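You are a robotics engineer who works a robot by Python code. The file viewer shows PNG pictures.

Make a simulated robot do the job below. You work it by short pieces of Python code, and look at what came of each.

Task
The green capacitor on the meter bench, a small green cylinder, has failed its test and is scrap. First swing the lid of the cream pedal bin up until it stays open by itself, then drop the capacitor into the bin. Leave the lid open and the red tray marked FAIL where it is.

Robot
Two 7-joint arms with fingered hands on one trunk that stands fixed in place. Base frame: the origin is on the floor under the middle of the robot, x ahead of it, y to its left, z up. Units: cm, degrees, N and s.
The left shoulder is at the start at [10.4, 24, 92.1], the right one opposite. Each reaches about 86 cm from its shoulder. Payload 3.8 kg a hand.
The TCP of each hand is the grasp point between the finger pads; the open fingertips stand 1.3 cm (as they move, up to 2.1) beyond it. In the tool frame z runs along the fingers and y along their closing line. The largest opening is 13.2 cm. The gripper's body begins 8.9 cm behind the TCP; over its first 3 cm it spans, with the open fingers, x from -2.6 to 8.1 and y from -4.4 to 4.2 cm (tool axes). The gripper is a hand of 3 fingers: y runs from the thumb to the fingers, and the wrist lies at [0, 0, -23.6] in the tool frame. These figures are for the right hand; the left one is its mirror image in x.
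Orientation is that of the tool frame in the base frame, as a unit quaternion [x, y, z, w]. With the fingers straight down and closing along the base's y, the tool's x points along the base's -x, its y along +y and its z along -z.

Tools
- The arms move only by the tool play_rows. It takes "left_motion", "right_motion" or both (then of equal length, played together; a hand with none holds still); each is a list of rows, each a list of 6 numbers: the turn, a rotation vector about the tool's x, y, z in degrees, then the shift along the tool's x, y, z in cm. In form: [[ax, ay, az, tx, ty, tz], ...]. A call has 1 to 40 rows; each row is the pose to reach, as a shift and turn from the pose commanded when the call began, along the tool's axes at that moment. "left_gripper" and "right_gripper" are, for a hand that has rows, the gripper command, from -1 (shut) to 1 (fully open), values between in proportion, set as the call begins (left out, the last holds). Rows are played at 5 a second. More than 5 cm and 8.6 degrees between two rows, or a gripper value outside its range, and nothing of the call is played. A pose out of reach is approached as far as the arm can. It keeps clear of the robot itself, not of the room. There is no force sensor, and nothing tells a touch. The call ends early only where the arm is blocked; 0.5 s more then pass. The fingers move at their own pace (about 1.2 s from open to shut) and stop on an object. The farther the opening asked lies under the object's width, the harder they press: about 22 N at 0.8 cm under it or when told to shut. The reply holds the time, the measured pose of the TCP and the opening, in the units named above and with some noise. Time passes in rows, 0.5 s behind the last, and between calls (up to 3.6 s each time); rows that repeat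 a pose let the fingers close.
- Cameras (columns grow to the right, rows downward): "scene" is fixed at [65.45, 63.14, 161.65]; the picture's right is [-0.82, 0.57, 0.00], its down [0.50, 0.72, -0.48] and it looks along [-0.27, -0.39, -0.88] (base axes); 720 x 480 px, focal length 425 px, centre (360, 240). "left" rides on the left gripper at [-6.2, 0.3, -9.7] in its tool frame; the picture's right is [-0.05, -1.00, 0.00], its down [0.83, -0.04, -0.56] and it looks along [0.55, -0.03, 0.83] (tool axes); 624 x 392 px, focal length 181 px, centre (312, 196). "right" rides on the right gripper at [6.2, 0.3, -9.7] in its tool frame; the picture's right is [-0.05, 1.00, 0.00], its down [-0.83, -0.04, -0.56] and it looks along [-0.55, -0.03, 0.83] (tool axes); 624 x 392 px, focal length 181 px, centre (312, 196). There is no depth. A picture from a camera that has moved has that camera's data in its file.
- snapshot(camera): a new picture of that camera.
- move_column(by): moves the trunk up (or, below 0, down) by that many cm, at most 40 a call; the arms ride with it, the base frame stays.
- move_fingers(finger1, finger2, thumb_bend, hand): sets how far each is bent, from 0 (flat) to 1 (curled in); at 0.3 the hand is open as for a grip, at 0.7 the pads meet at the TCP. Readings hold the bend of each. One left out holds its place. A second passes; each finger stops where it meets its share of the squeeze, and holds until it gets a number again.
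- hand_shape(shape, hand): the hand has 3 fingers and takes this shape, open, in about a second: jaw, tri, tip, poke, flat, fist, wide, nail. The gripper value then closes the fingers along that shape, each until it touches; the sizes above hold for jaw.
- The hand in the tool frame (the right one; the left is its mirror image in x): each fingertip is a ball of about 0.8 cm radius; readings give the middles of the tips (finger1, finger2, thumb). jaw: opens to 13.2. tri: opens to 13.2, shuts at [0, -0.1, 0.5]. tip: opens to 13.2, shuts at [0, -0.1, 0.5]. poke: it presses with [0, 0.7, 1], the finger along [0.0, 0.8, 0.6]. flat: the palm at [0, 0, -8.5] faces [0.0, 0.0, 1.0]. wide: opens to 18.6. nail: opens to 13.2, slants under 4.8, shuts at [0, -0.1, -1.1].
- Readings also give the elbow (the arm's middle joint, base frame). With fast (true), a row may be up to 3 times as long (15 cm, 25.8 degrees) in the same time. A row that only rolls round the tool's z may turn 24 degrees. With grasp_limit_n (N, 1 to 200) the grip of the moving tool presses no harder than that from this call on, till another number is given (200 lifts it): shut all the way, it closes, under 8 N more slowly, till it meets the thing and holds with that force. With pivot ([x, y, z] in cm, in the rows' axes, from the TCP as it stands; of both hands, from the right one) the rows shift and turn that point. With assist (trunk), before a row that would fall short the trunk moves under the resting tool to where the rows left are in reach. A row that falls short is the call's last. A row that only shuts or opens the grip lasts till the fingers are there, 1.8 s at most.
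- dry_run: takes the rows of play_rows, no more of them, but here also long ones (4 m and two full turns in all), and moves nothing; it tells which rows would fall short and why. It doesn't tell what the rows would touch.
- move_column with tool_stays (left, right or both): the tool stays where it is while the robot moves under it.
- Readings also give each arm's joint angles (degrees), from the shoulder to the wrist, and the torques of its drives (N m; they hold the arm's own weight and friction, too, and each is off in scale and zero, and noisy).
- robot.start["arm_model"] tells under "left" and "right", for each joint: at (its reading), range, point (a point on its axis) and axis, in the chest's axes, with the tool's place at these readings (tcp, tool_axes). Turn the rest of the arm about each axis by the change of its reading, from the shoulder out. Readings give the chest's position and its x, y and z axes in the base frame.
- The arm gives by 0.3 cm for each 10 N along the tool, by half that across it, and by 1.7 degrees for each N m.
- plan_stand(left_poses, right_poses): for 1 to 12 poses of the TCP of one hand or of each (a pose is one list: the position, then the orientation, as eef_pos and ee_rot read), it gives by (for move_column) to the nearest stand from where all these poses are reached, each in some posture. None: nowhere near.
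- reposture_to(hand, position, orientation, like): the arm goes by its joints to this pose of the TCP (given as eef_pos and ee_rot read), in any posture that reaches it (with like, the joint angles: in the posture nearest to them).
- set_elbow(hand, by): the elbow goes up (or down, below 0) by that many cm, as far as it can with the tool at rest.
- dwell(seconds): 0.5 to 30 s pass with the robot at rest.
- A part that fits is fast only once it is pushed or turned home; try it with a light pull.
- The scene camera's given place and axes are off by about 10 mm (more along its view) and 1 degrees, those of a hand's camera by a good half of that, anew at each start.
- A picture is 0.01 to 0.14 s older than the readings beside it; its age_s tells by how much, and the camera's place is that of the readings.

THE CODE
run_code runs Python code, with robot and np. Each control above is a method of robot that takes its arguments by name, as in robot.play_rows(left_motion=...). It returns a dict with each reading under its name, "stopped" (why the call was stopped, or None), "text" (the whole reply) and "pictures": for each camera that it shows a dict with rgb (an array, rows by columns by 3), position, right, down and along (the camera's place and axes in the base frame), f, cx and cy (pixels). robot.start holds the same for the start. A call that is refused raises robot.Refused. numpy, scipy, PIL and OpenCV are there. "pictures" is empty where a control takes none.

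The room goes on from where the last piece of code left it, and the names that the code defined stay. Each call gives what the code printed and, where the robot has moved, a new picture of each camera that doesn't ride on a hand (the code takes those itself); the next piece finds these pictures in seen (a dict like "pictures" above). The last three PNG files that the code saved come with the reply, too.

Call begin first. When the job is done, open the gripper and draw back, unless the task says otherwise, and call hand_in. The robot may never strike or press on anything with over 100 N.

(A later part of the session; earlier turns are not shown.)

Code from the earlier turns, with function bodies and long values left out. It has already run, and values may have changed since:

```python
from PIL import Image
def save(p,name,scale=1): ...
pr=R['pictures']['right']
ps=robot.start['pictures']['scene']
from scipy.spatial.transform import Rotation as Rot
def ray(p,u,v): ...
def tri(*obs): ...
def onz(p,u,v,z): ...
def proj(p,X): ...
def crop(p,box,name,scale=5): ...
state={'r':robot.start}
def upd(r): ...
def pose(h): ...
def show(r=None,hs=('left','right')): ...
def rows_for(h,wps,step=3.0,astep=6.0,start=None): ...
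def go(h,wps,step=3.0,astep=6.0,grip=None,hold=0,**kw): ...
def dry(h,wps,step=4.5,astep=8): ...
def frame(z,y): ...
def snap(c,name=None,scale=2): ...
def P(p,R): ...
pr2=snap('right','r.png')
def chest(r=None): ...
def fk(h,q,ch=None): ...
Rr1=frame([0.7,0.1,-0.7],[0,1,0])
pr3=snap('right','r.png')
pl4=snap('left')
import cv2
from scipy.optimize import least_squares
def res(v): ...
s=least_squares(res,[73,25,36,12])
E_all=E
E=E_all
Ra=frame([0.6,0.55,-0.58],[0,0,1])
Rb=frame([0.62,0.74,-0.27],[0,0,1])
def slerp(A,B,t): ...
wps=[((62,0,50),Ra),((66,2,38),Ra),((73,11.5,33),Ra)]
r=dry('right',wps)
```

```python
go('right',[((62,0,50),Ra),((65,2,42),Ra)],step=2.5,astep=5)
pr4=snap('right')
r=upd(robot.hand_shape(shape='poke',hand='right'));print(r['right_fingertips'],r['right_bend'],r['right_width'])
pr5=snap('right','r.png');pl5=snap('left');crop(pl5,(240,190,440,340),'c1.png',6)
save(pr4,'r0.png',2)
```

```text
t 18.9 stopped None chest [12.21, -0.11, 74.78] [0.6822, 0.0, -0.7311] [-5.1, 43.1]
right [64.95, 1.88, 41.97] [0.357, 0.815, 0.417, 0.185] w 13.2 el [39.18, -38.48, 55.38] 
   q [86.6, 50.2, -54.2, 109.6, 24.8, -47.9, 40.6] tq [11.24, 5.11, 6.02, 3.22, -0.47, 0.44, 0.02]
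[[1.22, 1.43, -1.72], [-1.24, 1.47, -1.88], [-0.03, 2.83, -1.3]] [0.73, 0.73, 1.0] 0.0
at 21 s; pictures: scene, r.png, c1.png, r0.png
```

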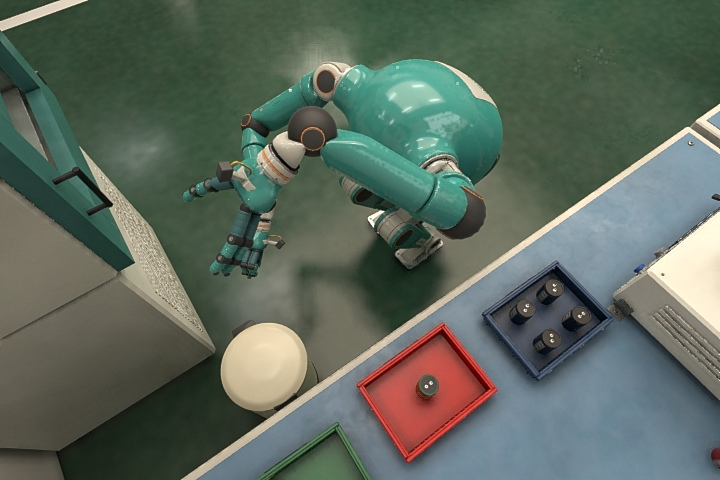

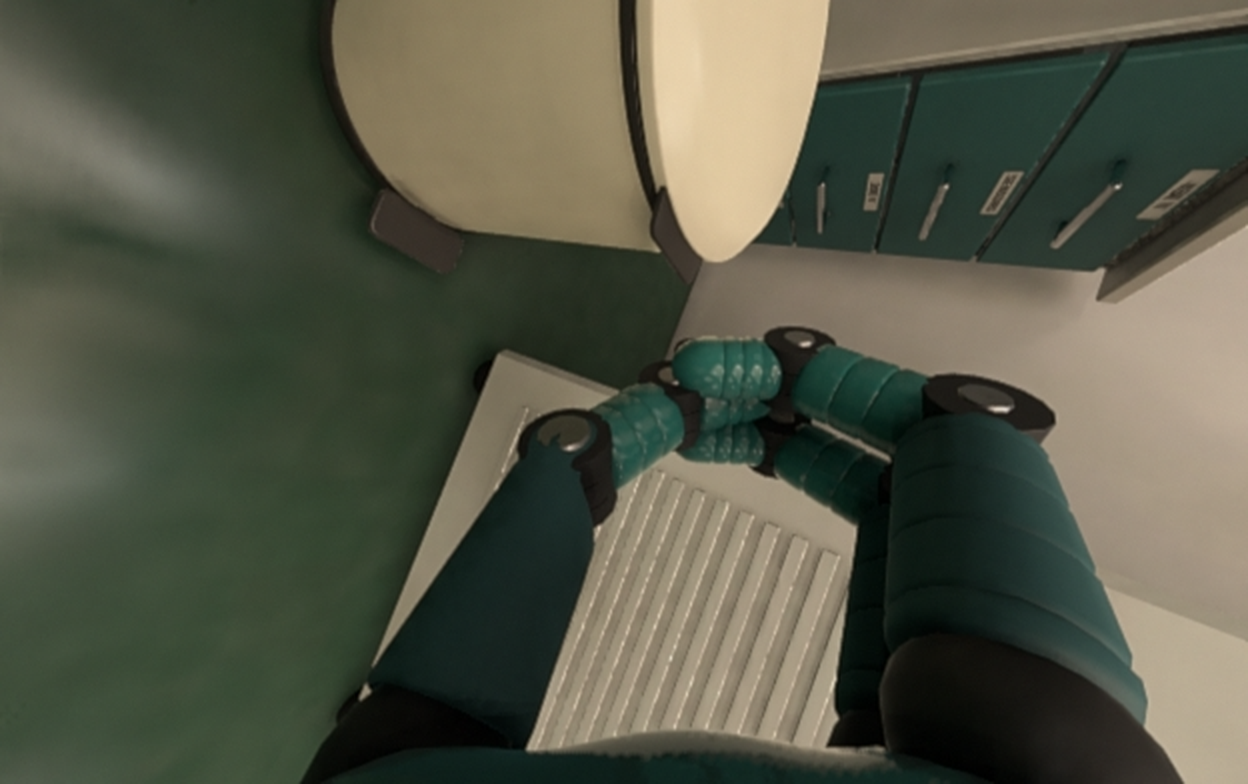

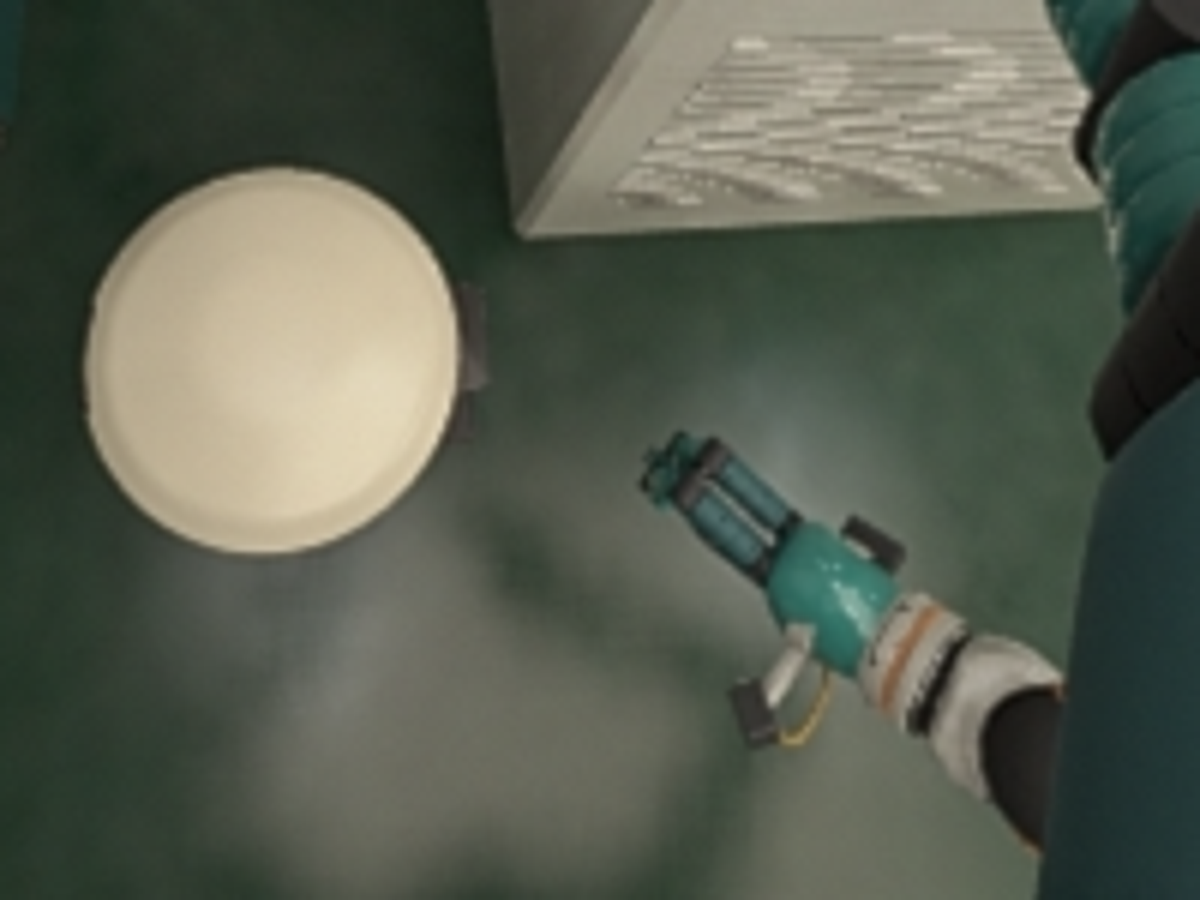

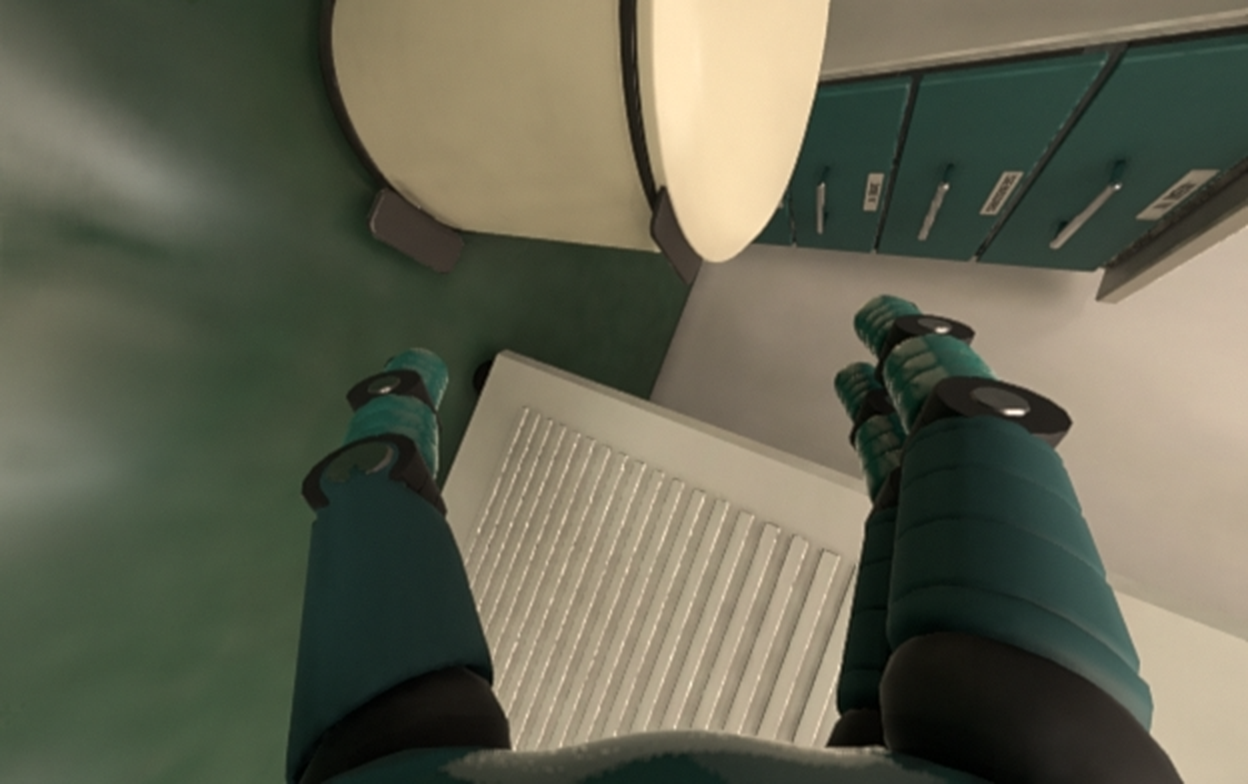

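```python
r=upd(robot.hand_shape(shape='jaw',hand='right'))
r=upd(robot.move_fingers(finger1=0.3,finger2=0.3,thumb_bend=0.7,hand='right'));print(r['right_fingertips'],r['right_bend'],r['right_width'])
pr6=snap('right','r.png')
crop(pr6,(300,70,380,160),'c1.png',10)
```

```text
[[1.26, 7.39, 0.48], [-1.28, 7.43, 0.51], [0.02, -1.99, 0.97]] [0.3, 0.3, 0.7] 7.97
at 23 s; pictures: scene, r.png, c1.png
```

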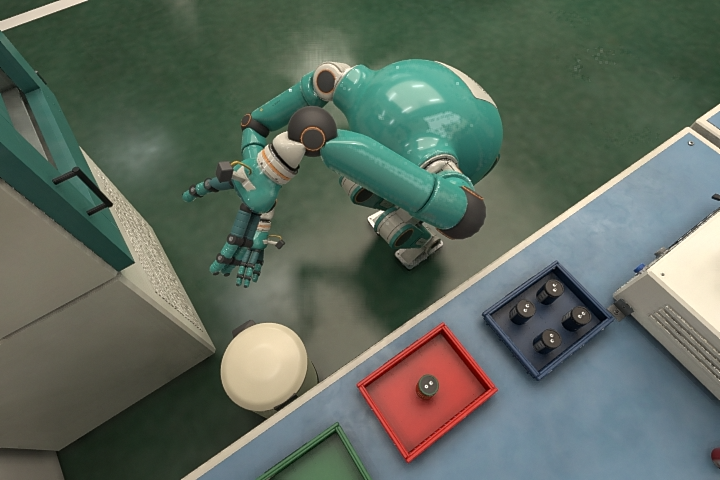

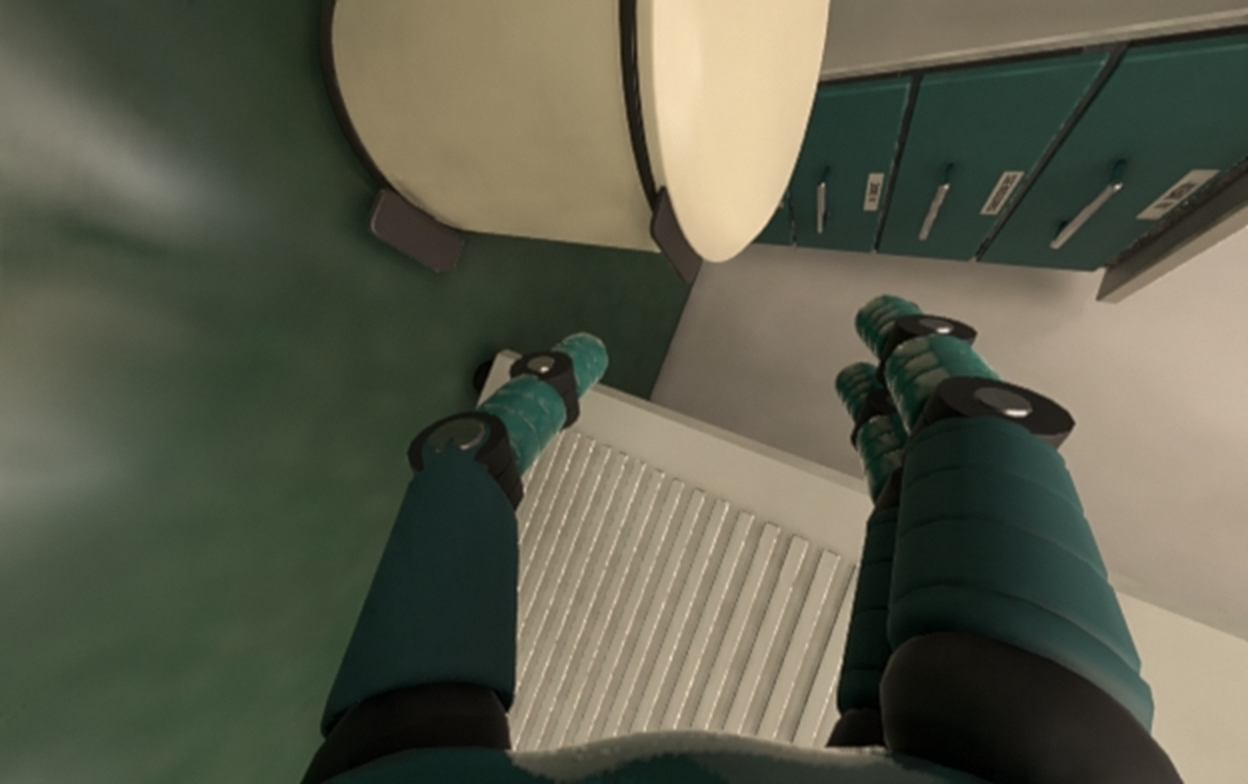

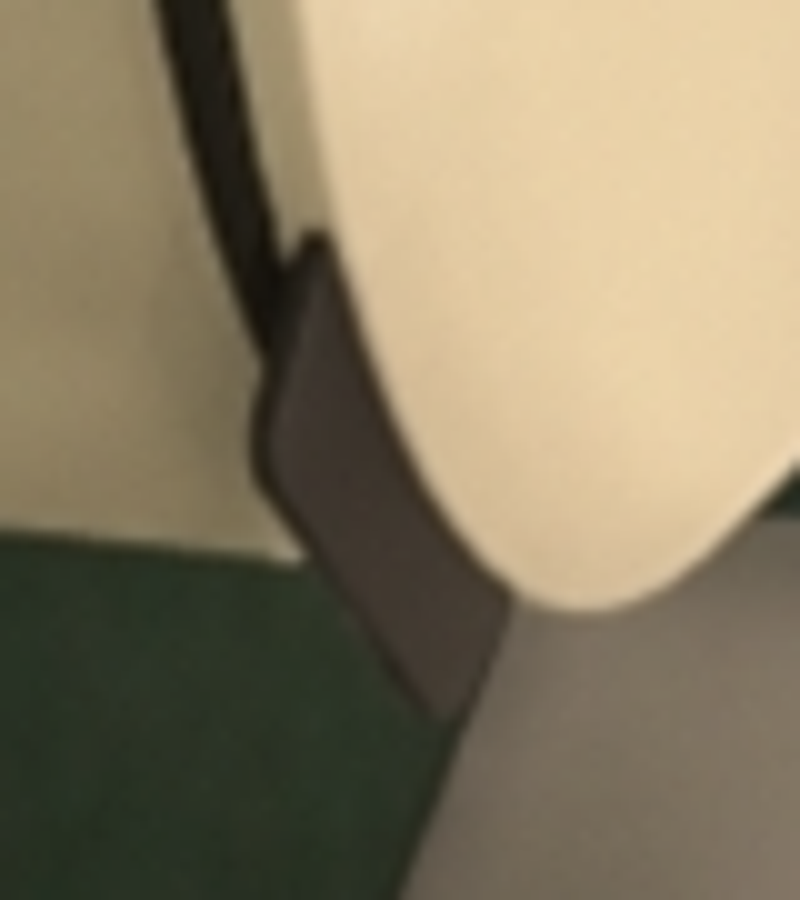

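```python
r=upd(robot.move_fingers(thumb_bend=0.86,hand='right'));print(r['right_fingertips'],r['right_bend'],r['right_width'])
print('tab near',tri((pr6,300+25.5,70+45),(pr3,330+21/8*10,0+30.5*10/8),(pr2,688/2,349/2)))
print('tab far',tri((pr6,300+44.5,70+72.8),(pr3,330+140/8,0+580/8),(pr2,685/2,385/2)))
print('tab root near',tri((pr6,300+32,70+23),(pr3,330+332/8,265/8)))
go('right',[((70,5,33.5),Ra)],step=2,astep=5)
pr7=snap('right','r.png');crop(pr7,(260,70,400,210),'c1.png',7)
```

```text
[[1.26, 7.39, 0.48], [-1.28, 7.43, 0.51], [0.0, 1.54, -1.31]] [0.3, 0.3, 0.86] 4.74
tab near (array([70.79, 11.2 , 36.07]), [0.3, 0.25, 0.34])
tab far (array([76.9 , 11.  , 36.47]), [0.26, 0.16, 0.29])
tab root near (array([69.45, 12.8 , 36.92]), [0.23, 0.23])
t 25.9 stopped None chest [12.14, 0.06, 74.85] [0.6825, 0.0, -0.7308] [-5.1, 43.1]
right [70.01, 5.03, 33.37] [0.36, 0.813, 0.419, 0.183] w 4.75 el [40.04, -32.5, 52.81] 
   q [88.2, 38.7, -58.7, 84.8, 22.5, -33.4, 36.7] tq [12.84, 4.02, 5.82, 3.53, -0.36, 0.53, 0.03]
at 26 s; pictures: scene, r.png, c1.png
```

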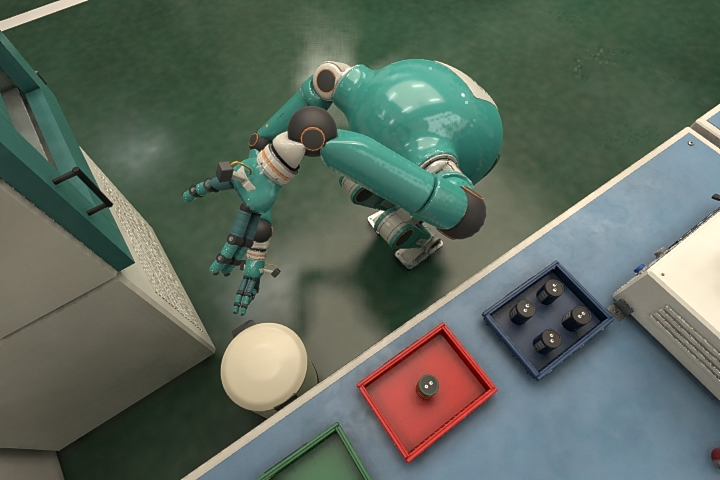

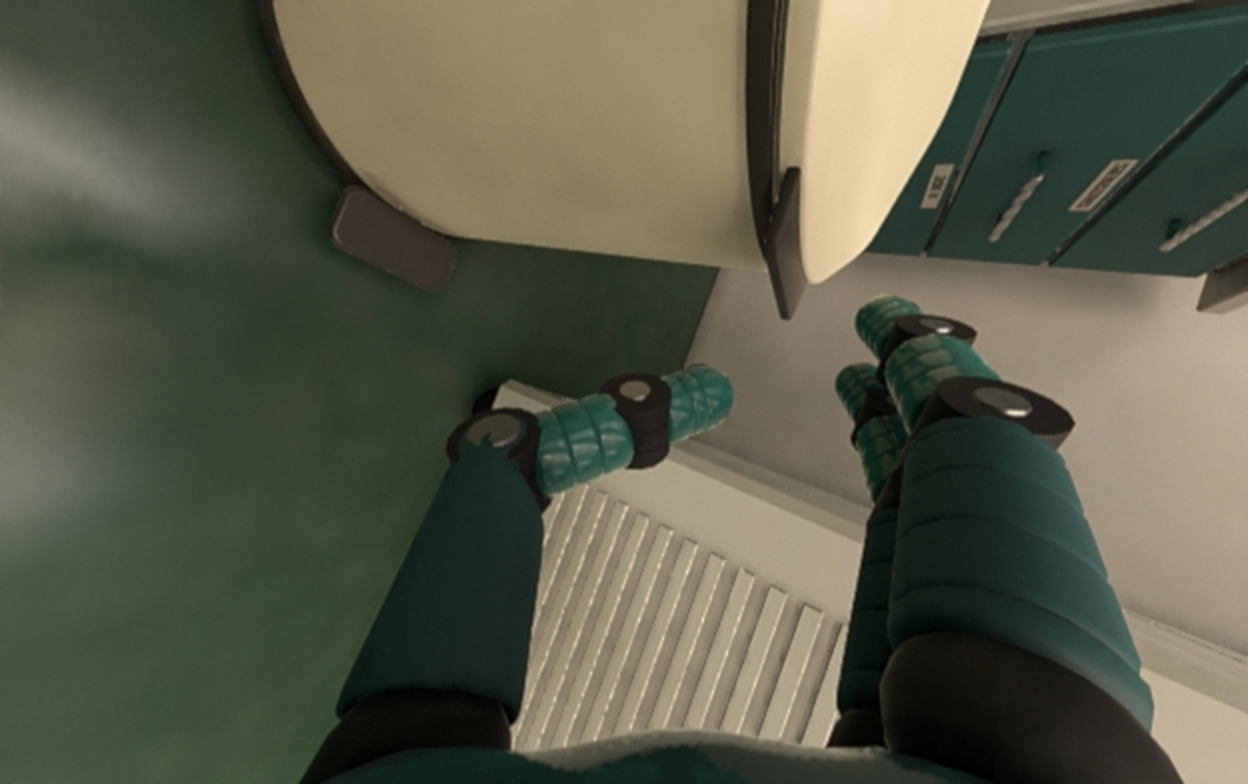

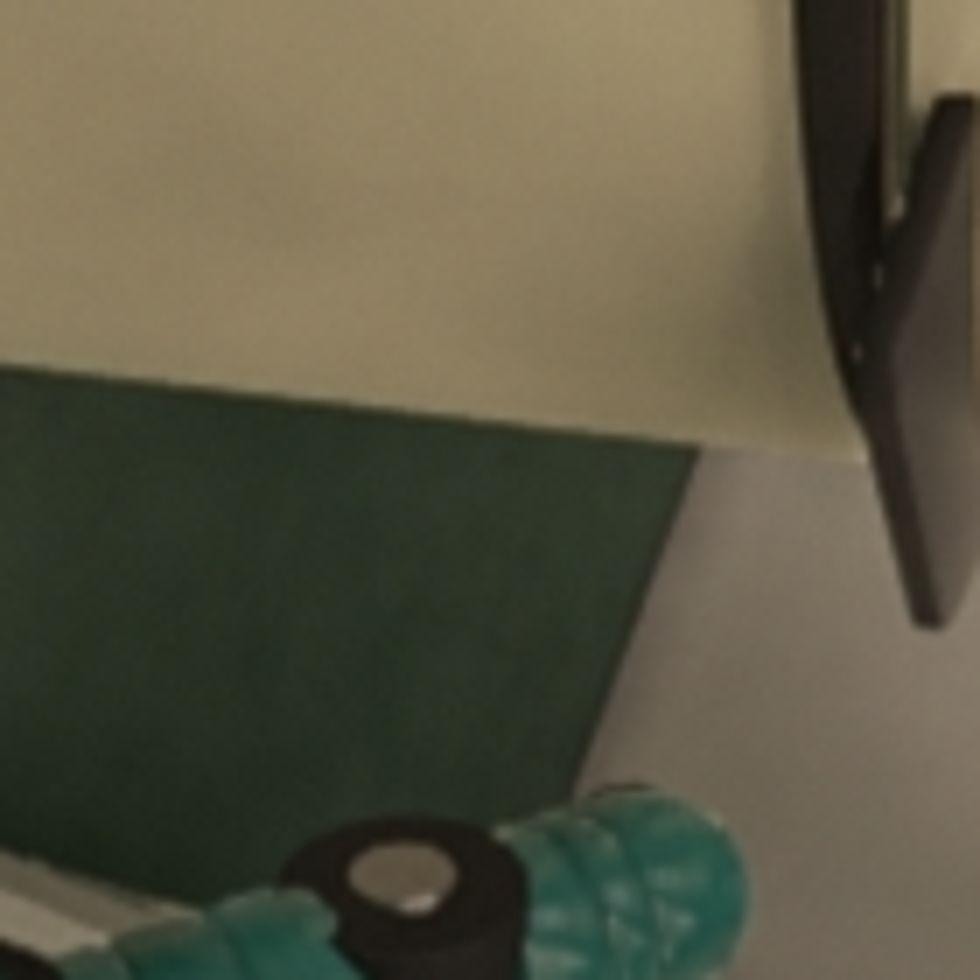

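```python
r=upd(robot.move_fingers(thumb_bend=0.78,hand='right'));print(r['right_fingertips'],r['right_bend'],r['right_width'])
print('tab near',tri((pr6,300+26.2,70+45),(pr7,260+885/7,70+355/7),(pr3,330+210/8,305/8)))
print('tab far',tri((pr6,300+44.5,70+72.8),(pr7,260+932/7,70+630/7),(pr3,330+140/8,0+580/8)))
print('tab root near',tri((pr6,300+32,70+23),(pr7,260+958/7,70+95/7),(pr3,330+332/8,265/8)))
# bin wall silhouette (far tangent line) and rim
for p,uv in ((pr7,(360,133.5)),(pr7,(240,119.5)),(pr6,(325,125.5)),(pr6,(240,116))):
    o,d=ray(p,*uv);n=np.array([-d[1],d[0]]);n/=np.linalg.norm(n)
    print('tangent',o.round(1),d.round(3),'dist of (74,25.6):',(np.array([74,25.6])-o[:2])@n)
pr8=snap('right')
im=cv2.resize(pr8['rgb'],None,fx=2,fy=2,interpolation=cv2.INTER_CUBIC).copy()
def dot(im,p,X,s=2,c=(255,0,0),rad=2):
    u=proj(p,X);cv2.circle(im,(int(u[0]*s),int(u[1]*s)),rad,c,-1)
for a in np.arange(0,360,5):
    dot(im,pr8,(74+12.6*np.cos(np.radians(a)),25.6+12.6*np.sin(np.radians(a)),36))
def tips(h):
    p,R_=pose(h);return [p+R_.apply(t) for t in state['r'][h+'_fingertips']]
for t in tips('right'):dot(im,pr8,t,c=(255,255,0),rad=4)
print(np.round(tips('right'),2))
Image.fromarray(im).save('r.png')
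```

```text
[[1.26, 7.39, 0.48], [-1.28, 7.43, 0.51], [-0.01, 0.47, -0.44]] [0.3, 0.3, 0.79] 5.55
tab near (array([70.64, 10.86, 36.27]), [0.23, 0.17, 0.2])
tab far (array([77.26, 10.94, 36.15]), [0.27, 0.17, 0.18])
tab root near (array([70.25, 13.18, 36.16]), [0.28, 0.29, 0.37])
tangent [60.2  4.6 39.4] [ 0.836  0.414 -0.36 ] dist of (74,25.6): 12.728607916951699
tangent [60.2  4.6 39.4] [ 0.506  0.251 -0.825] dist of (74,25.6): 12.712887148552165
tangent [55.   1.4 47.8] [ 0.754  0.397 -0.524] dist of (74,25.6): 12.571172120734502
tangent [55.   1.4 47.8] [ 0.5    0.263 -0.825] dist of (74,25.6): 12.546758842107998
[[72.65  9.09 39.1 ]
 [74.39  7.24 39.1 ]
 [69.96  4.95 34.  ]]
at 27 s; pictures: scene, r.png
```

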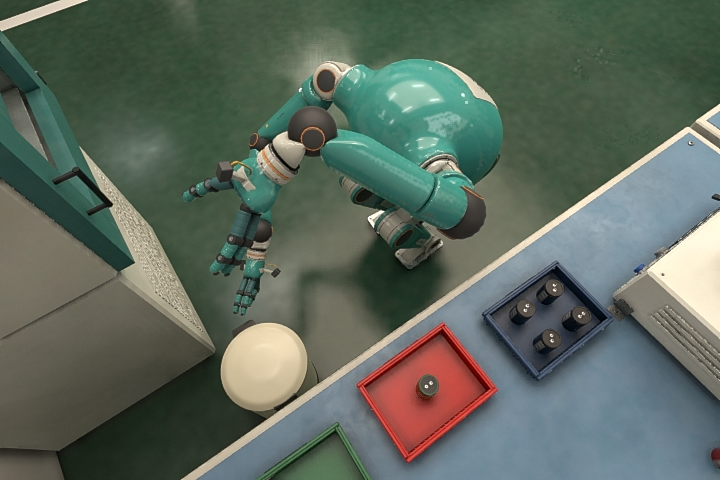

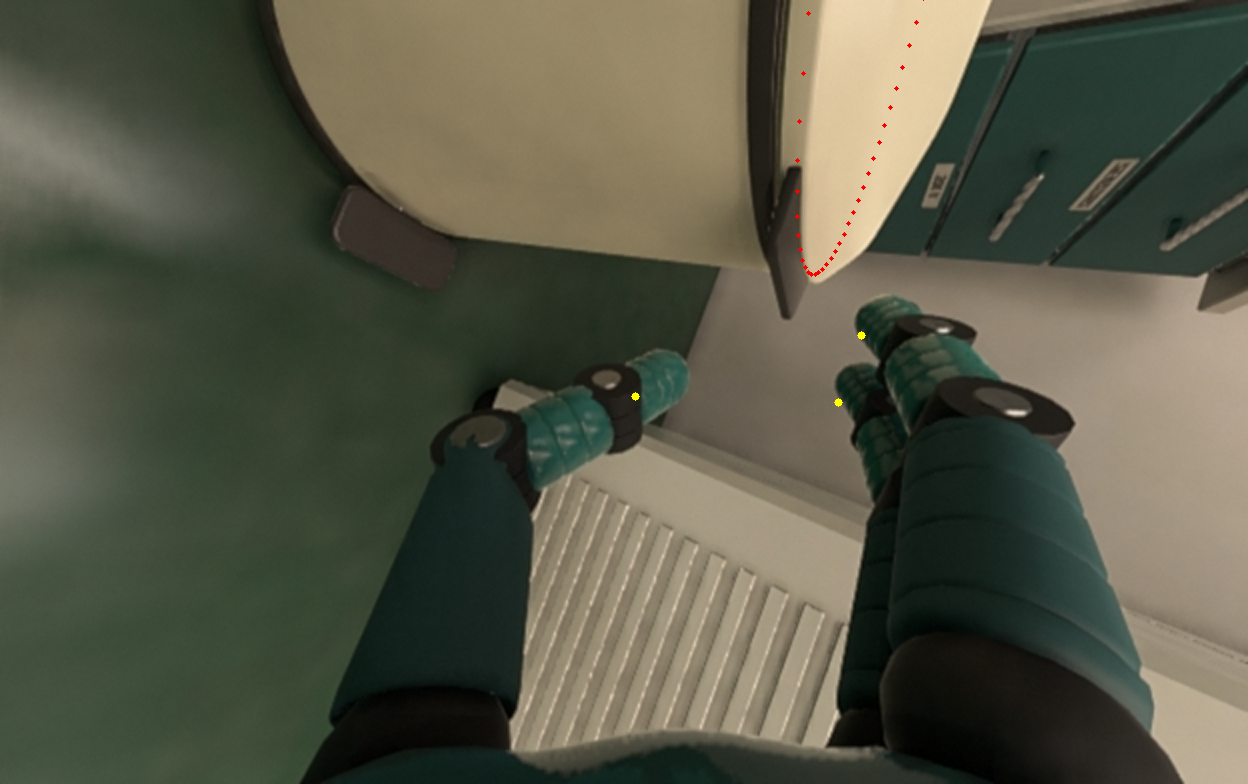

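```python
CAM={'right':(np.array([6.2,0.3,-9.7]),None),'left':(np.array([-6.2,0.3,-9.7]),None)}
# nominal camera axes in the tool frame
def camR(p): return np.array([p['right'],p['down'],p['along']]).T
_p,_R=pose('right');Rct=_R.inv().as_matrix()@camR(pr8);tct=_R.inv().apply(pr8['position']-_p);print(Rct.T.round(3),tct.round(2))
def corr(p,v):
    Rc=camR(p);Rn=Rc@Rot.from_rotvec(np.radians(v[3:6])).as_matrix()
    q=dict(p);q['position']=np.array(p['position'])+Rc@v[:3];q['right'],q['down'],q['along']=Rn.T;return q
tipobs=[([0.04,-7.45,0.4],(417/2,378/2)),([0.02,-1.99,0.97],(580/2,360/2)),([0,1.54,-1.31],(703/2,396/2)),([0,0.47,-0.44],(659/2,379/2)),([1.24,7.4,0.49],(884/2,322/2)),([-1.24,7.4,0.5],(859/2,386/2))]
ptool=dict(position=np.array([6.2,0.3,-9.7]),right=Rct[:,0],down=Rct[:,1],along=Rct[:,2],f=pr8['f'],cx=312,cy=196)
feats={'tabn':[(pr6,326.2,115),(pr7,260+885/7,70+355/7),(pr3,330+210/8,305/8),(pr2,688/2,349/2)],
'tabf':[(pr6,344.5,142.8),(pr7,260+932/7,70+630/7),(pr3,330+140/8,580/8),(pr2,685/2,385/2)],
'root':[(pr6,332,93),(pr7,260+958/7,70+95/7),(pr3,330+332/8,265/8)],
'cabcorner':[(pr6,500/2,350/2),(pr7,506/2,380/2),(pr3,588/2,41/2),(pr2,630/2,359/2),(pr,640/2,350/2)],
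'pedal':[(pr6,367/2,230/2),(pr7,330/2,243/2),(pr2,654/2,280/2),(pr,310+172/9,115+288/9)],
'lab':[(pr6,874/2,192/2),(pr7,937/2,186/2),(pr3,815/2,249/2)],
'lab2':[(pr6,1002/2,193/2),(pr7,1103/2,185/2),(pr3,831/2,317/2)]}
names=list(feats)
def resb(x):
    v=x[:6];o=[]
    for X,u in tipobs:o+=list((proj(corr(ptool,v),X)-u)/1.5)
    for i,n in enumerate(names):
        for p,u,w in feats[n]:o+=list((proj(corr(p,v),x[6+3*i:9+3*i])-(u,w))/1.0)
    o+=list(v[:3]/0.6)+list(v[3:]/0.6);return np.array(o)
x0=np.concatenate([np.zeros(6)]+[tri(*feats[n])[0] for n in names])
sb=least_squares(resb,x0,loss='soft_l1');vR=sb.x[:6];print(vR.round(2));print(resb(sb.x).round(1))
for i,n in enumerate(names):print(n,sb.x[6+3*i:9+3*i].round(2))
```

```text
[[-0.051  0.999  0.002]
 [-0.831 -0.042 -0.555]
 [-0.554 -0.03   0.832]] [ 6.27  0.46 -9.6 ]
[-0.48  0.26  0.05 -0.53 -0.24 -0.07]
[  0.1  -0.8   0.8   0.3  -1.9  -0.2  -0.5   0.5   0.4  -0.7   0.1   0.7
   0.8   0.3  -0.2   0.2   1.2  -0.5  -0.1  -0.3   0.1   0.2   0.    0.1
   0.3  -0.5   0.1   0.4  -0.    0.9  -0.   -0.4   0.2   0.    1.    0.3
  -0.7  -0.1  -0.   -0.    0.    0.3   0.4  -0.6   0.2   1.6  -0.1  -0.8
  -0.    0.   -0.1  -0.9 -14.4   0.1   0.4  -1.4  -1.8   9.2 -17.4   0.3
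   0.4  -1.1  -0.7  12.1  -0.8   0.4   0.1  -0.9  -0.4  -0.1]
tabn [71.76 10.89 35.41]
tabf [78.68 10.81 35.31]
root [71.2  13.17 35.37]
cabcorner [90.15  1.57  5.05]
pedal [71.86  7.98  0.41]
lab [99.06 33.64 39.8 ]
lab2 [102.63  36.32  51.28]
at 27 s; pictures: none, as the robot has not moved
```

```python
feats['lab']=feats['lab'][:2];feats['lab2']=feats['lab2'][:2]
x0=np.concatenate([np.zeros(6)]+[tri(*feats[n])[0] for n in names])
sb=least_squares(resb,x0,loss='soft_l1');vR=sb.x[:6];print(vR.round(2),np.abs(resb(sb.x)).max().round(1))
for i,n in enumerate(names):print(n,sb.x[6+3*i:9+3*i].round(2))
E=[(corr(p,vR),pts) for p,pts in (E_all[1],E_all[2],E_all[4])];s2=least_squares(res,[73,25,36,12]);print('lid',s2.x.round(2),np.std(res(s2.x)).round(2))
r=upd(robot.move_fingers(finger1=0.12,finger2=0.12,hand='right'));print(r['right_fingertips'],r['right_bend'])
TH=np.array([0,0.47,-0.44])
def thumb_at(X,R_): return (np.array(X,float)-R_.apply(TH),R_)
go('right',[thumb_at((74,9.3,33.2),Ra)],step=1.5)
print(np.round(tips('right'),2))
pr9=snap('right','r.png');pl9=snap('left');crop(pl9,(240,200,380,300),'c1.png',7)
```

```text
[-0.53  0.25  0.05 -0.48 -0.09  0.06] 1.7
tabn [71.76 10.91 35.4 ]
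tabf [78.66 10.84 35.33]
root [71.22 13.22 35.37]
cabcorner [89.64  1.72  5.73]
pedal [71.91  8.13  0.42]
lab [122.38  50.91  40.51]
lab2 [122.12  50.83  57.13]
lid [75.61 25.42 35.67 12.75] 0.24
[[1.16, 9.27, -0.47], [-1.18, 9.33, -0.4], [-0.01, 0.47, -0.44]] [0.12, 0.12, 0.79]
t 28.9 stopped None chest [12.14, 0.06, 74.85] [0.6826, 0.0, -0.7308] [-5.1, 43.1]
right [74.01, 9.5, 32.77] [0.36, 0.814, 0.419, 0.183] w 7.39 el [42.02, -26.39, 53.81] 
   q [95.5, 29.6, -61.5, 67.6, 27.9, -28.0, 32.3] tq [14.32, 2.84, 5.3, 3.19, -0.28, 0.46, 0.04]
[[76.97 13.71 40.63]
 [78.54 12.01 40.59]
 [73.96  9.43 33.41]]
at 29 s; pictures: scene, r.png, c1.png
```

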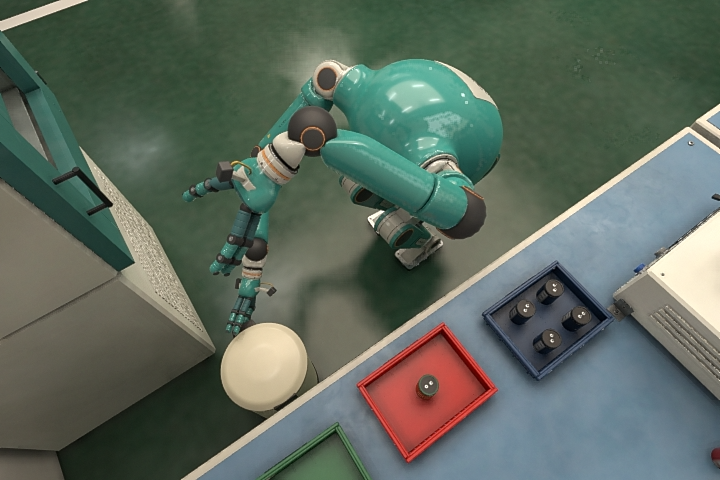

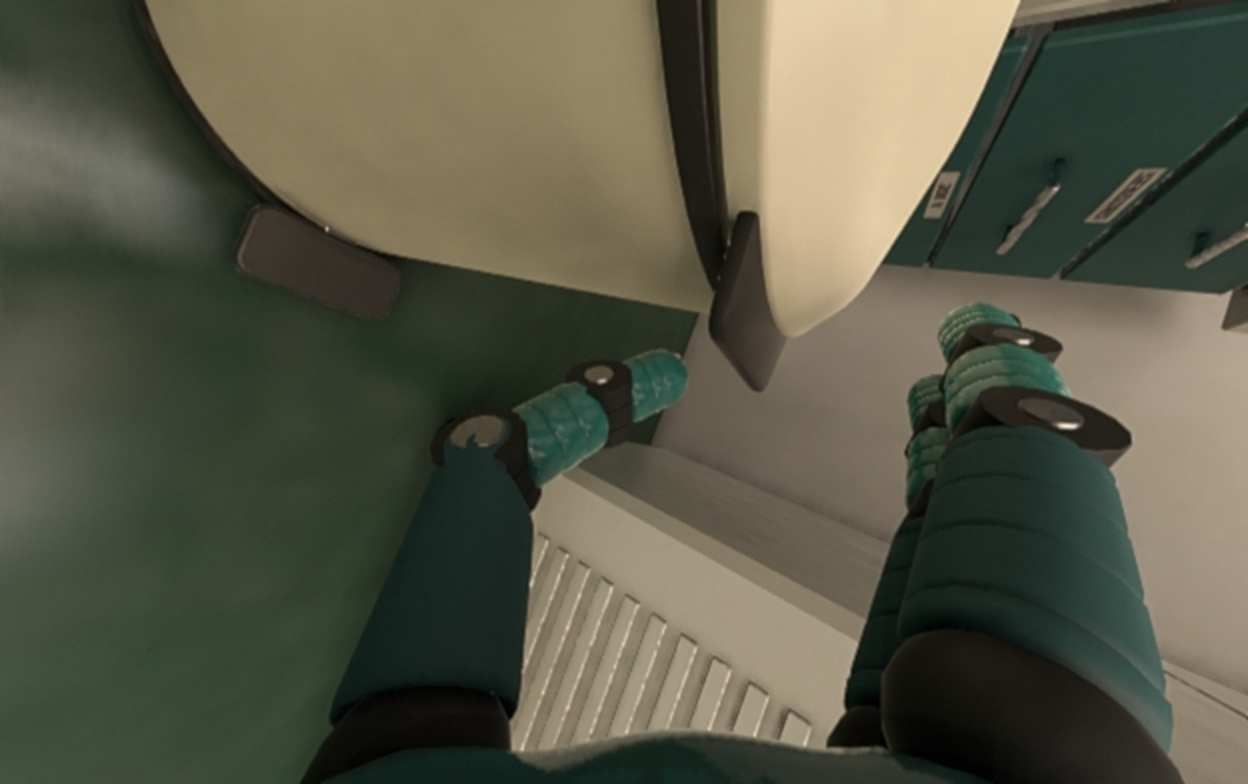

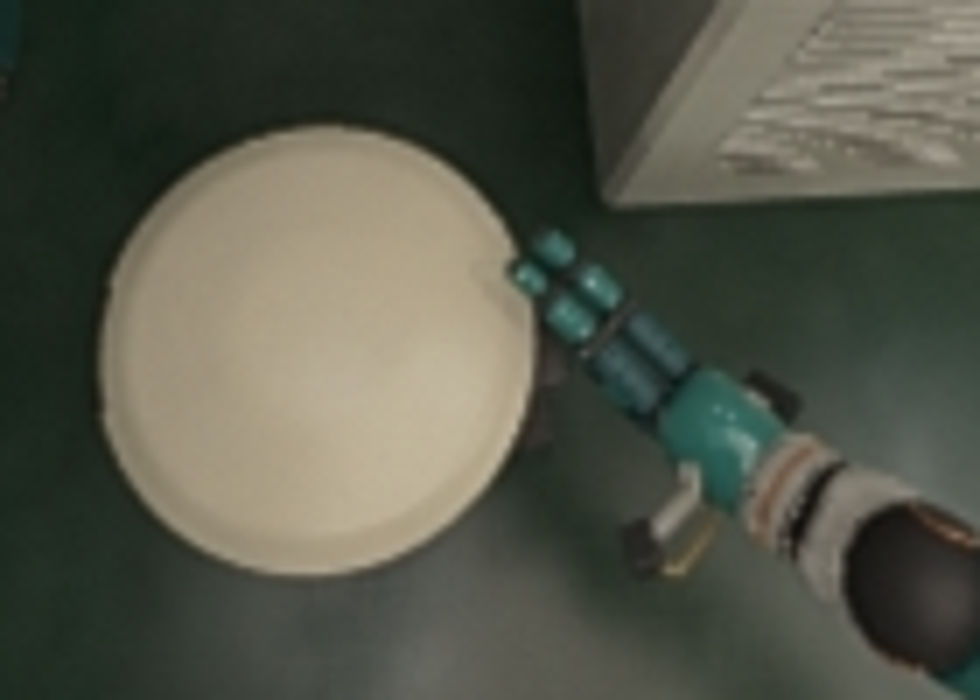

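```python
c9=corr(pr9,vR)
print('tabn',tri((c9,712/2,330/2),*[(corr(p,vR),u,w) for p,u,w in feats['tabn'][:3]]),proj(c9,(71.76,10.91,35.4))*2)
print('tabf',tri((c9,760/2,392/2),*[(corr(p,vR),u,w) for p,u,w in feats['tabf'][:3]]),proj(c9,(78.66,10.84,35.33))*2)
go('right',[thumb_at((74.8,11.45,33.3),Ra)],step=0.8)
print(np.round(tips('right'),2))
pr10=snap('right','r0.png')
go('right',[thumb_at((74.8,11.5,35.2),Ra),thumb_at((74.8,11.9,37),Ra),thumb_at((74.8,12.4,38.5),Ra)],step=0.7)
print(np.round(tips('right'),2))
pr11=snap('right','r.png')
```

```text
tabn (array([71.7 , 10.81, 35.41]), [0.1, 0.08, 0.06, 0.08]) [717.24987548 323.87950582]
tabf (array([78.63, 10.81, 35.39]), [0.08, 0.04, 0.05, 0.04]) [758.28759629 389.22623287]
t 29.7 stopped None chest [12.14, 0.07, 74.85] [0.6825, -0.0002, -0.7308] [-5.1, 43.1]
right [74.89, 11.56, 32.62] [0.356, 0.813, 0.421, 0.187] w 7.39 el [42.79, -24.22, 54.18] 
   q [97.5, 25.8, -62.3, 61.6, 28.9, -26.0, 31.0] tq [14.72, 2.8, 4.98, 3.04, -0.28, 0.45, 0.01]
[[77.75 15.78 40.51]
 [79.32 14.09 40.49]
 [74.83 11.49 33.26]]
t 32.0 stopped None chest [12.14, 0.06, 74.87] [0.6826, 0.0, -0.7308] [-5.1, 43.1]
right [74.96, 12.42, 37.87] [0.356, 0.813, 0.421, 0.187] w 8.09 el [44.36, -25.42, 56.04] 
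   q [101.1, 28.8, -62.3, 69.5, 30.3, -33.1, 33.7] tq [16.45, 1.19, 5.44, 3.07, -0.12, 0.86, -0.04]
[[77.82 16.64 45.76]
 [79.39 14.95 45.74]
 [74.92 12.3  37.69]]
at 32 s; pictures: scene, r0.png, r.png
```

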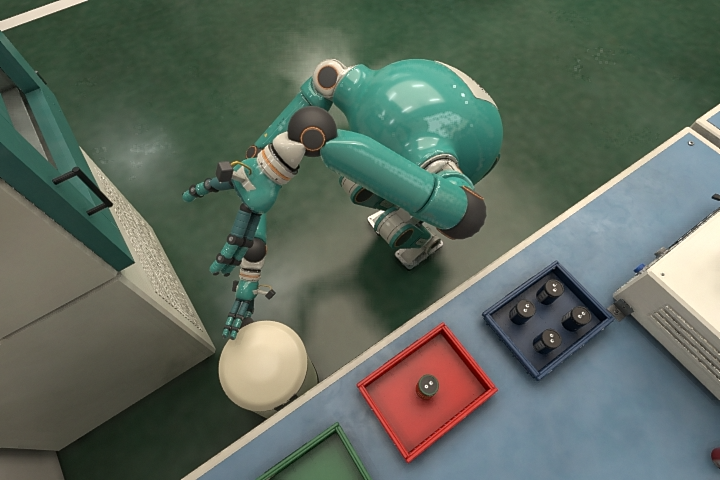

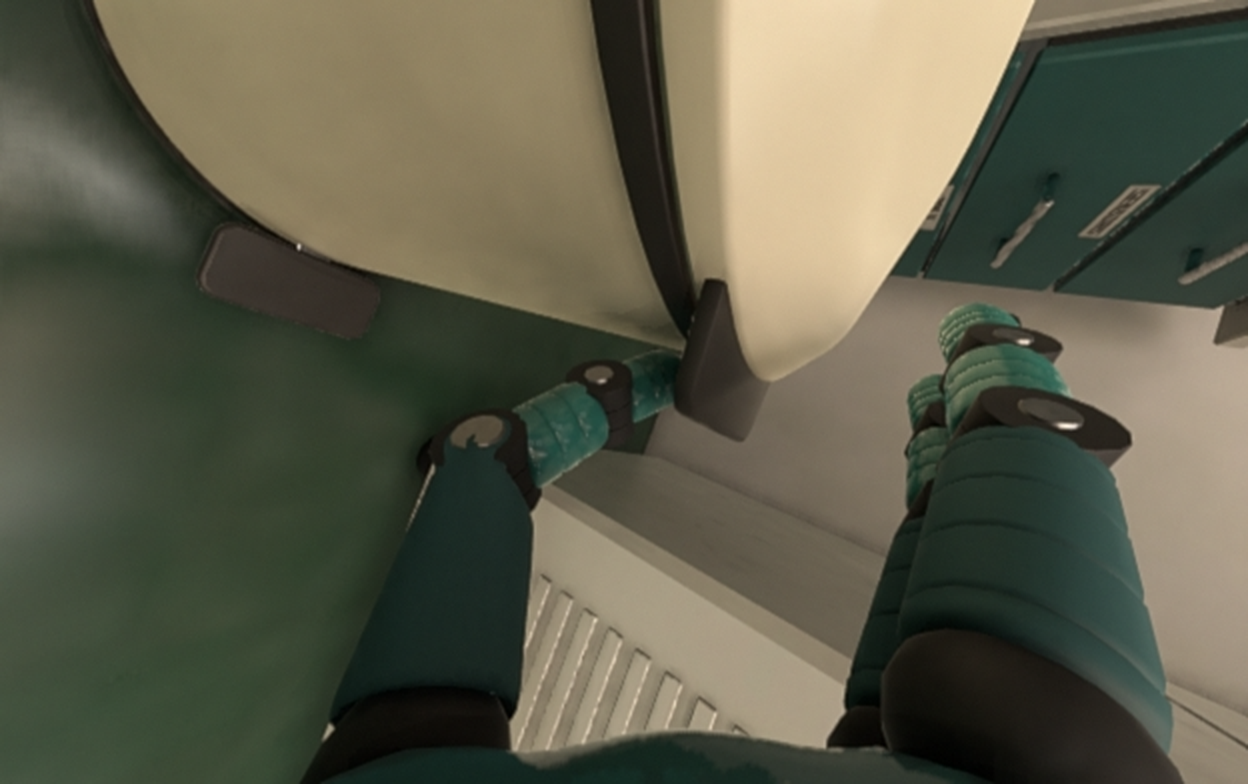

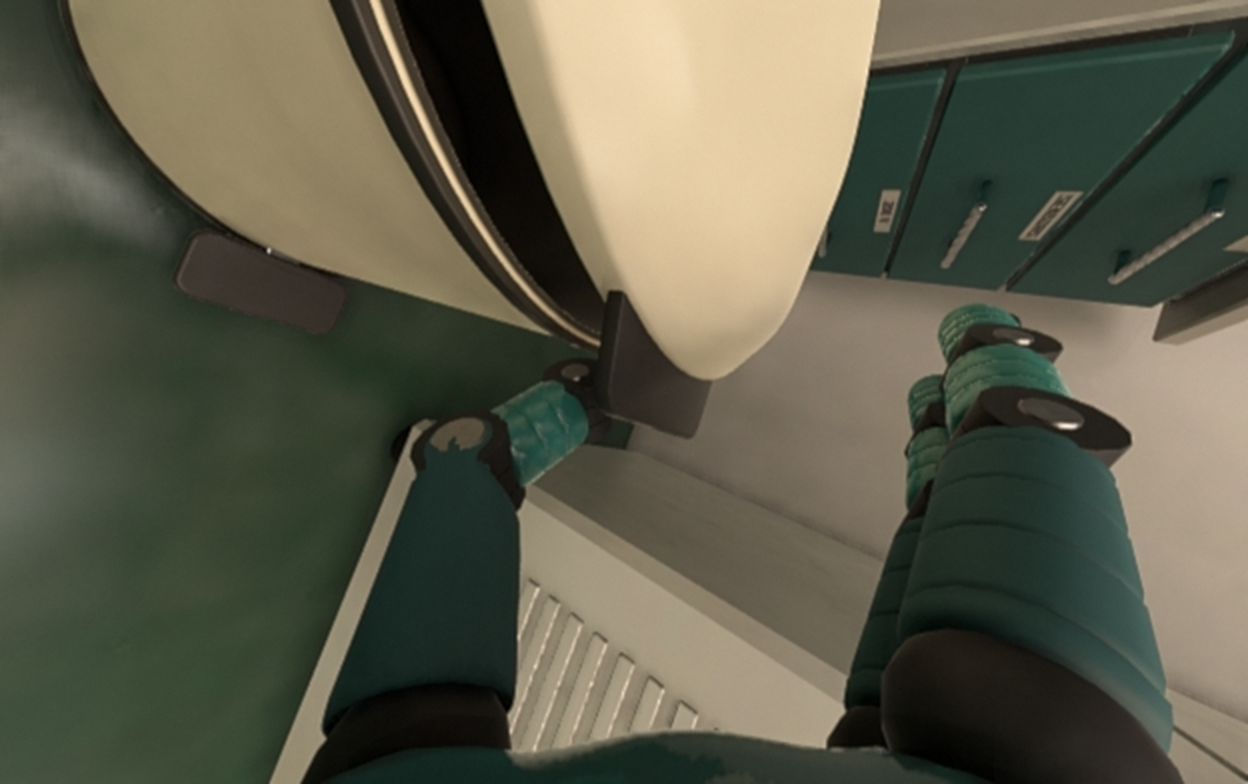

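```python
HY,HZ=38.3,35.0
TH=np.array(state['r']['right_fingertips'][2]);print(TH,state['r']['right_bend'])
def arcpt(th,rad,x): return (x,HY-rad*np.cos(np.radians(th)),HZ+rad*np.sin(np.radians(th)))
def Rth(th): return slerp(Ra,Rb,np.clip((th-6)/86,0,1))
go('right',[thumb_at(arcpt(th,26.0,74.8),Rth(th)) for th in np.arange(8,28.1,2)],step=1.2)
print(np.round(tips('right'),2))
pr12=snap('right','r.png');pl12=snap('left');crop(pl12,(230,190,380,310),'c1.png',6)
```

```text
[-0.06 -0.21  0.01] [0.12, 0.12, 0.73]
t 34.7 stopped None chest [12.14, 0.06, 74.87] [0.6826, 0.0, -0.7308] [-5.1, 43.1]
right [74.82, 15.39, 47.29] [0.34, 0.799, 0.458, 0.188] w 7.65 el [45.67, -25.0, 58.78] 
   q [105.8, 29.8, -58.3, 77.3, 32.3, -39.3, 33.8] tq [16.4, 2.3, 6.25, 2.99, -0.43, 0.75, 0.02]
[[77.18 19.16 55.56]
 [78.81 17.52 55.51]
 [74.59 15.21 47.81]]
at 35 s; pictures: scene, r.png, c1.png
```

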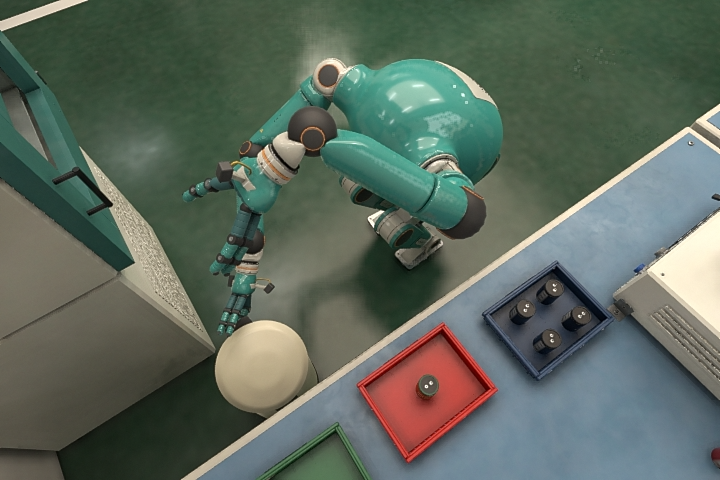

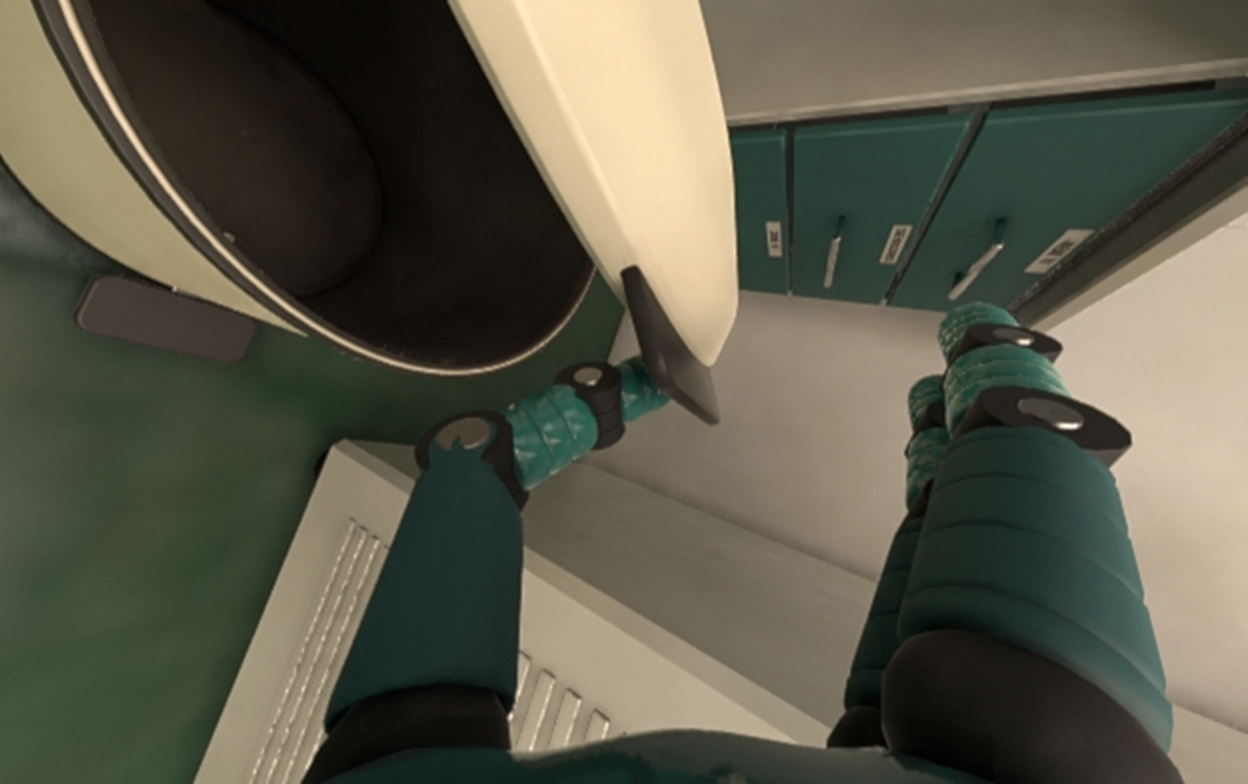

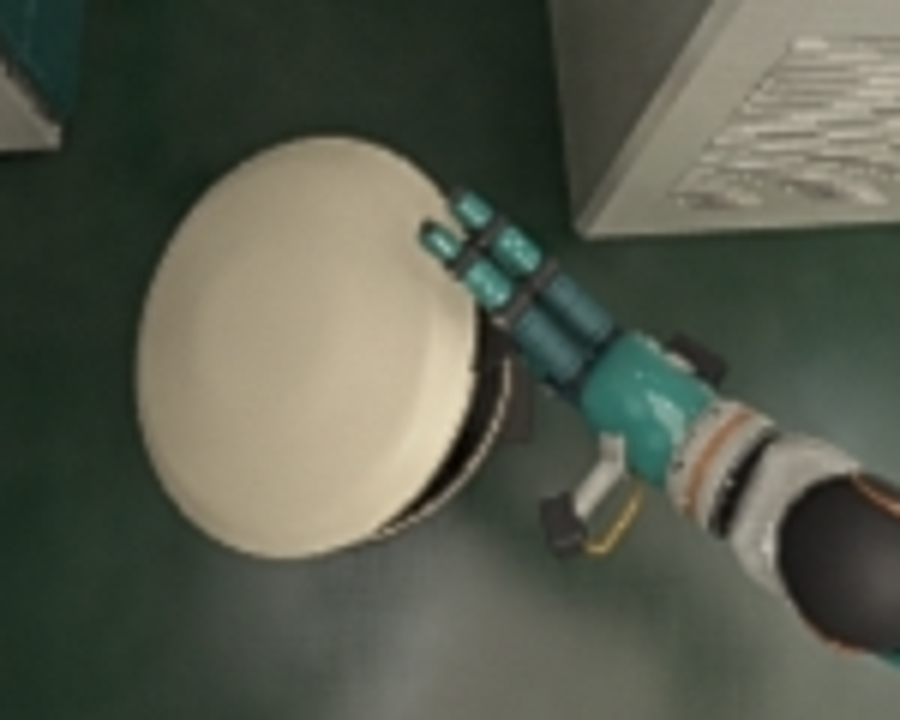

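```python
def onx(p,u,v,x):
    o,d=ray(p,u,v);return (o+d*(x-o[0])/d[0]).round(2)
def pol(X): return round(float(np.hypot(X[1]-HY,X[2]-HZ)),2),round(float(np.degrees(np.arctan2(X[2]-HZ,HY-X[1]))),1)
for p,root,far in ((pr10,(715,280),(743,441)),(pr11,(616,291),(692,437)),(pr12,(629,268),(716,424))):
    c=corr(p,vR);a=onx(c,root[0]/2,root[1]/2,71.2);b=onx(c,far[0]/2,far[1]/2,78.65);print(a,pol(a),b,pol(b))
TH=np.array(state['r']['right_fingertips'][2]);print(TH,pol(tips('right')[2]))
for xe,re in ((74,26),(72.5,25.5),(71,24),(69,22)):
    print(xe,re)
    dry('right',[thumb_at(arcpt(th,26+(re-26)*(th-28)/70,74.8+(xe-74.8)*(th-28)/70),Rth(th)) for th in np.arange(33,98.1,5)])
```

```text
[71.2  13.33 35.3 ] (24.97, 0.7) [78.65 10.76 35.42] (27.54, 0.9)
[71.2  13.46 38.28] (25.06, 7.5) [78.65 10.88 38.71] (27.67, 7.7)
[71.2  17.05 47.97] (24.9, 31.4) [78.65 14.85 49.24] (27.44, 31.3)
[ 0.04  0.3  -0.52] (26.41, 29.0)
74 26
14 right hand would fall short: row 13, 14 (row 13: the arm is stretched; short by 1.0 cm and 0.0 degrees; no clear posture reaches the last pose from here; with assist the robot looks for a place from which the rows are in reach)
right fingertips at the last pose, as now bent (base frame): [[74.6, 44.5, 69.4], [76.4, 43.0, 69.4], [73.9, 41.9, 60.7]]
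72.5 25.5
14 right hand would fall short: row 14 (row 14: the arm is stretched; short by 2.0 cm and 0.0 degrees; no clear posture reaches the last pose from here; with assist the robot looks for a place from which the rows are in reach)
right fingertips at the last pose, as now bent (base frame): [[73.1, 44.5, 68.9], [75.0, 42.9, 68.9], [72.5, 41.8, 60.2]]
71 24
14 right hand would fall short: row 14 (row 14: the arm is stretched; short by 0.7 cm and 0.0 degrees; the last pose is in reach with the trunk moved by -5.0 cm; with assist the robot looks for a place from which the rows are in reach)
right fingertips at the last pose, as now bent (base frame): [[71.6, 44.2, 67.5], [73.5, 42.7, 67.4], [71.0, 41.6, 58.7]]
69 22
14 every row is in reach
right fingertips at the last pose, as now bent (base frame): [[69.6, 43.9, 65.5], [71.5, 42.4, 65.5], [69.0, 41.3, 56.7]]
at 35 s; pictures: scene
```

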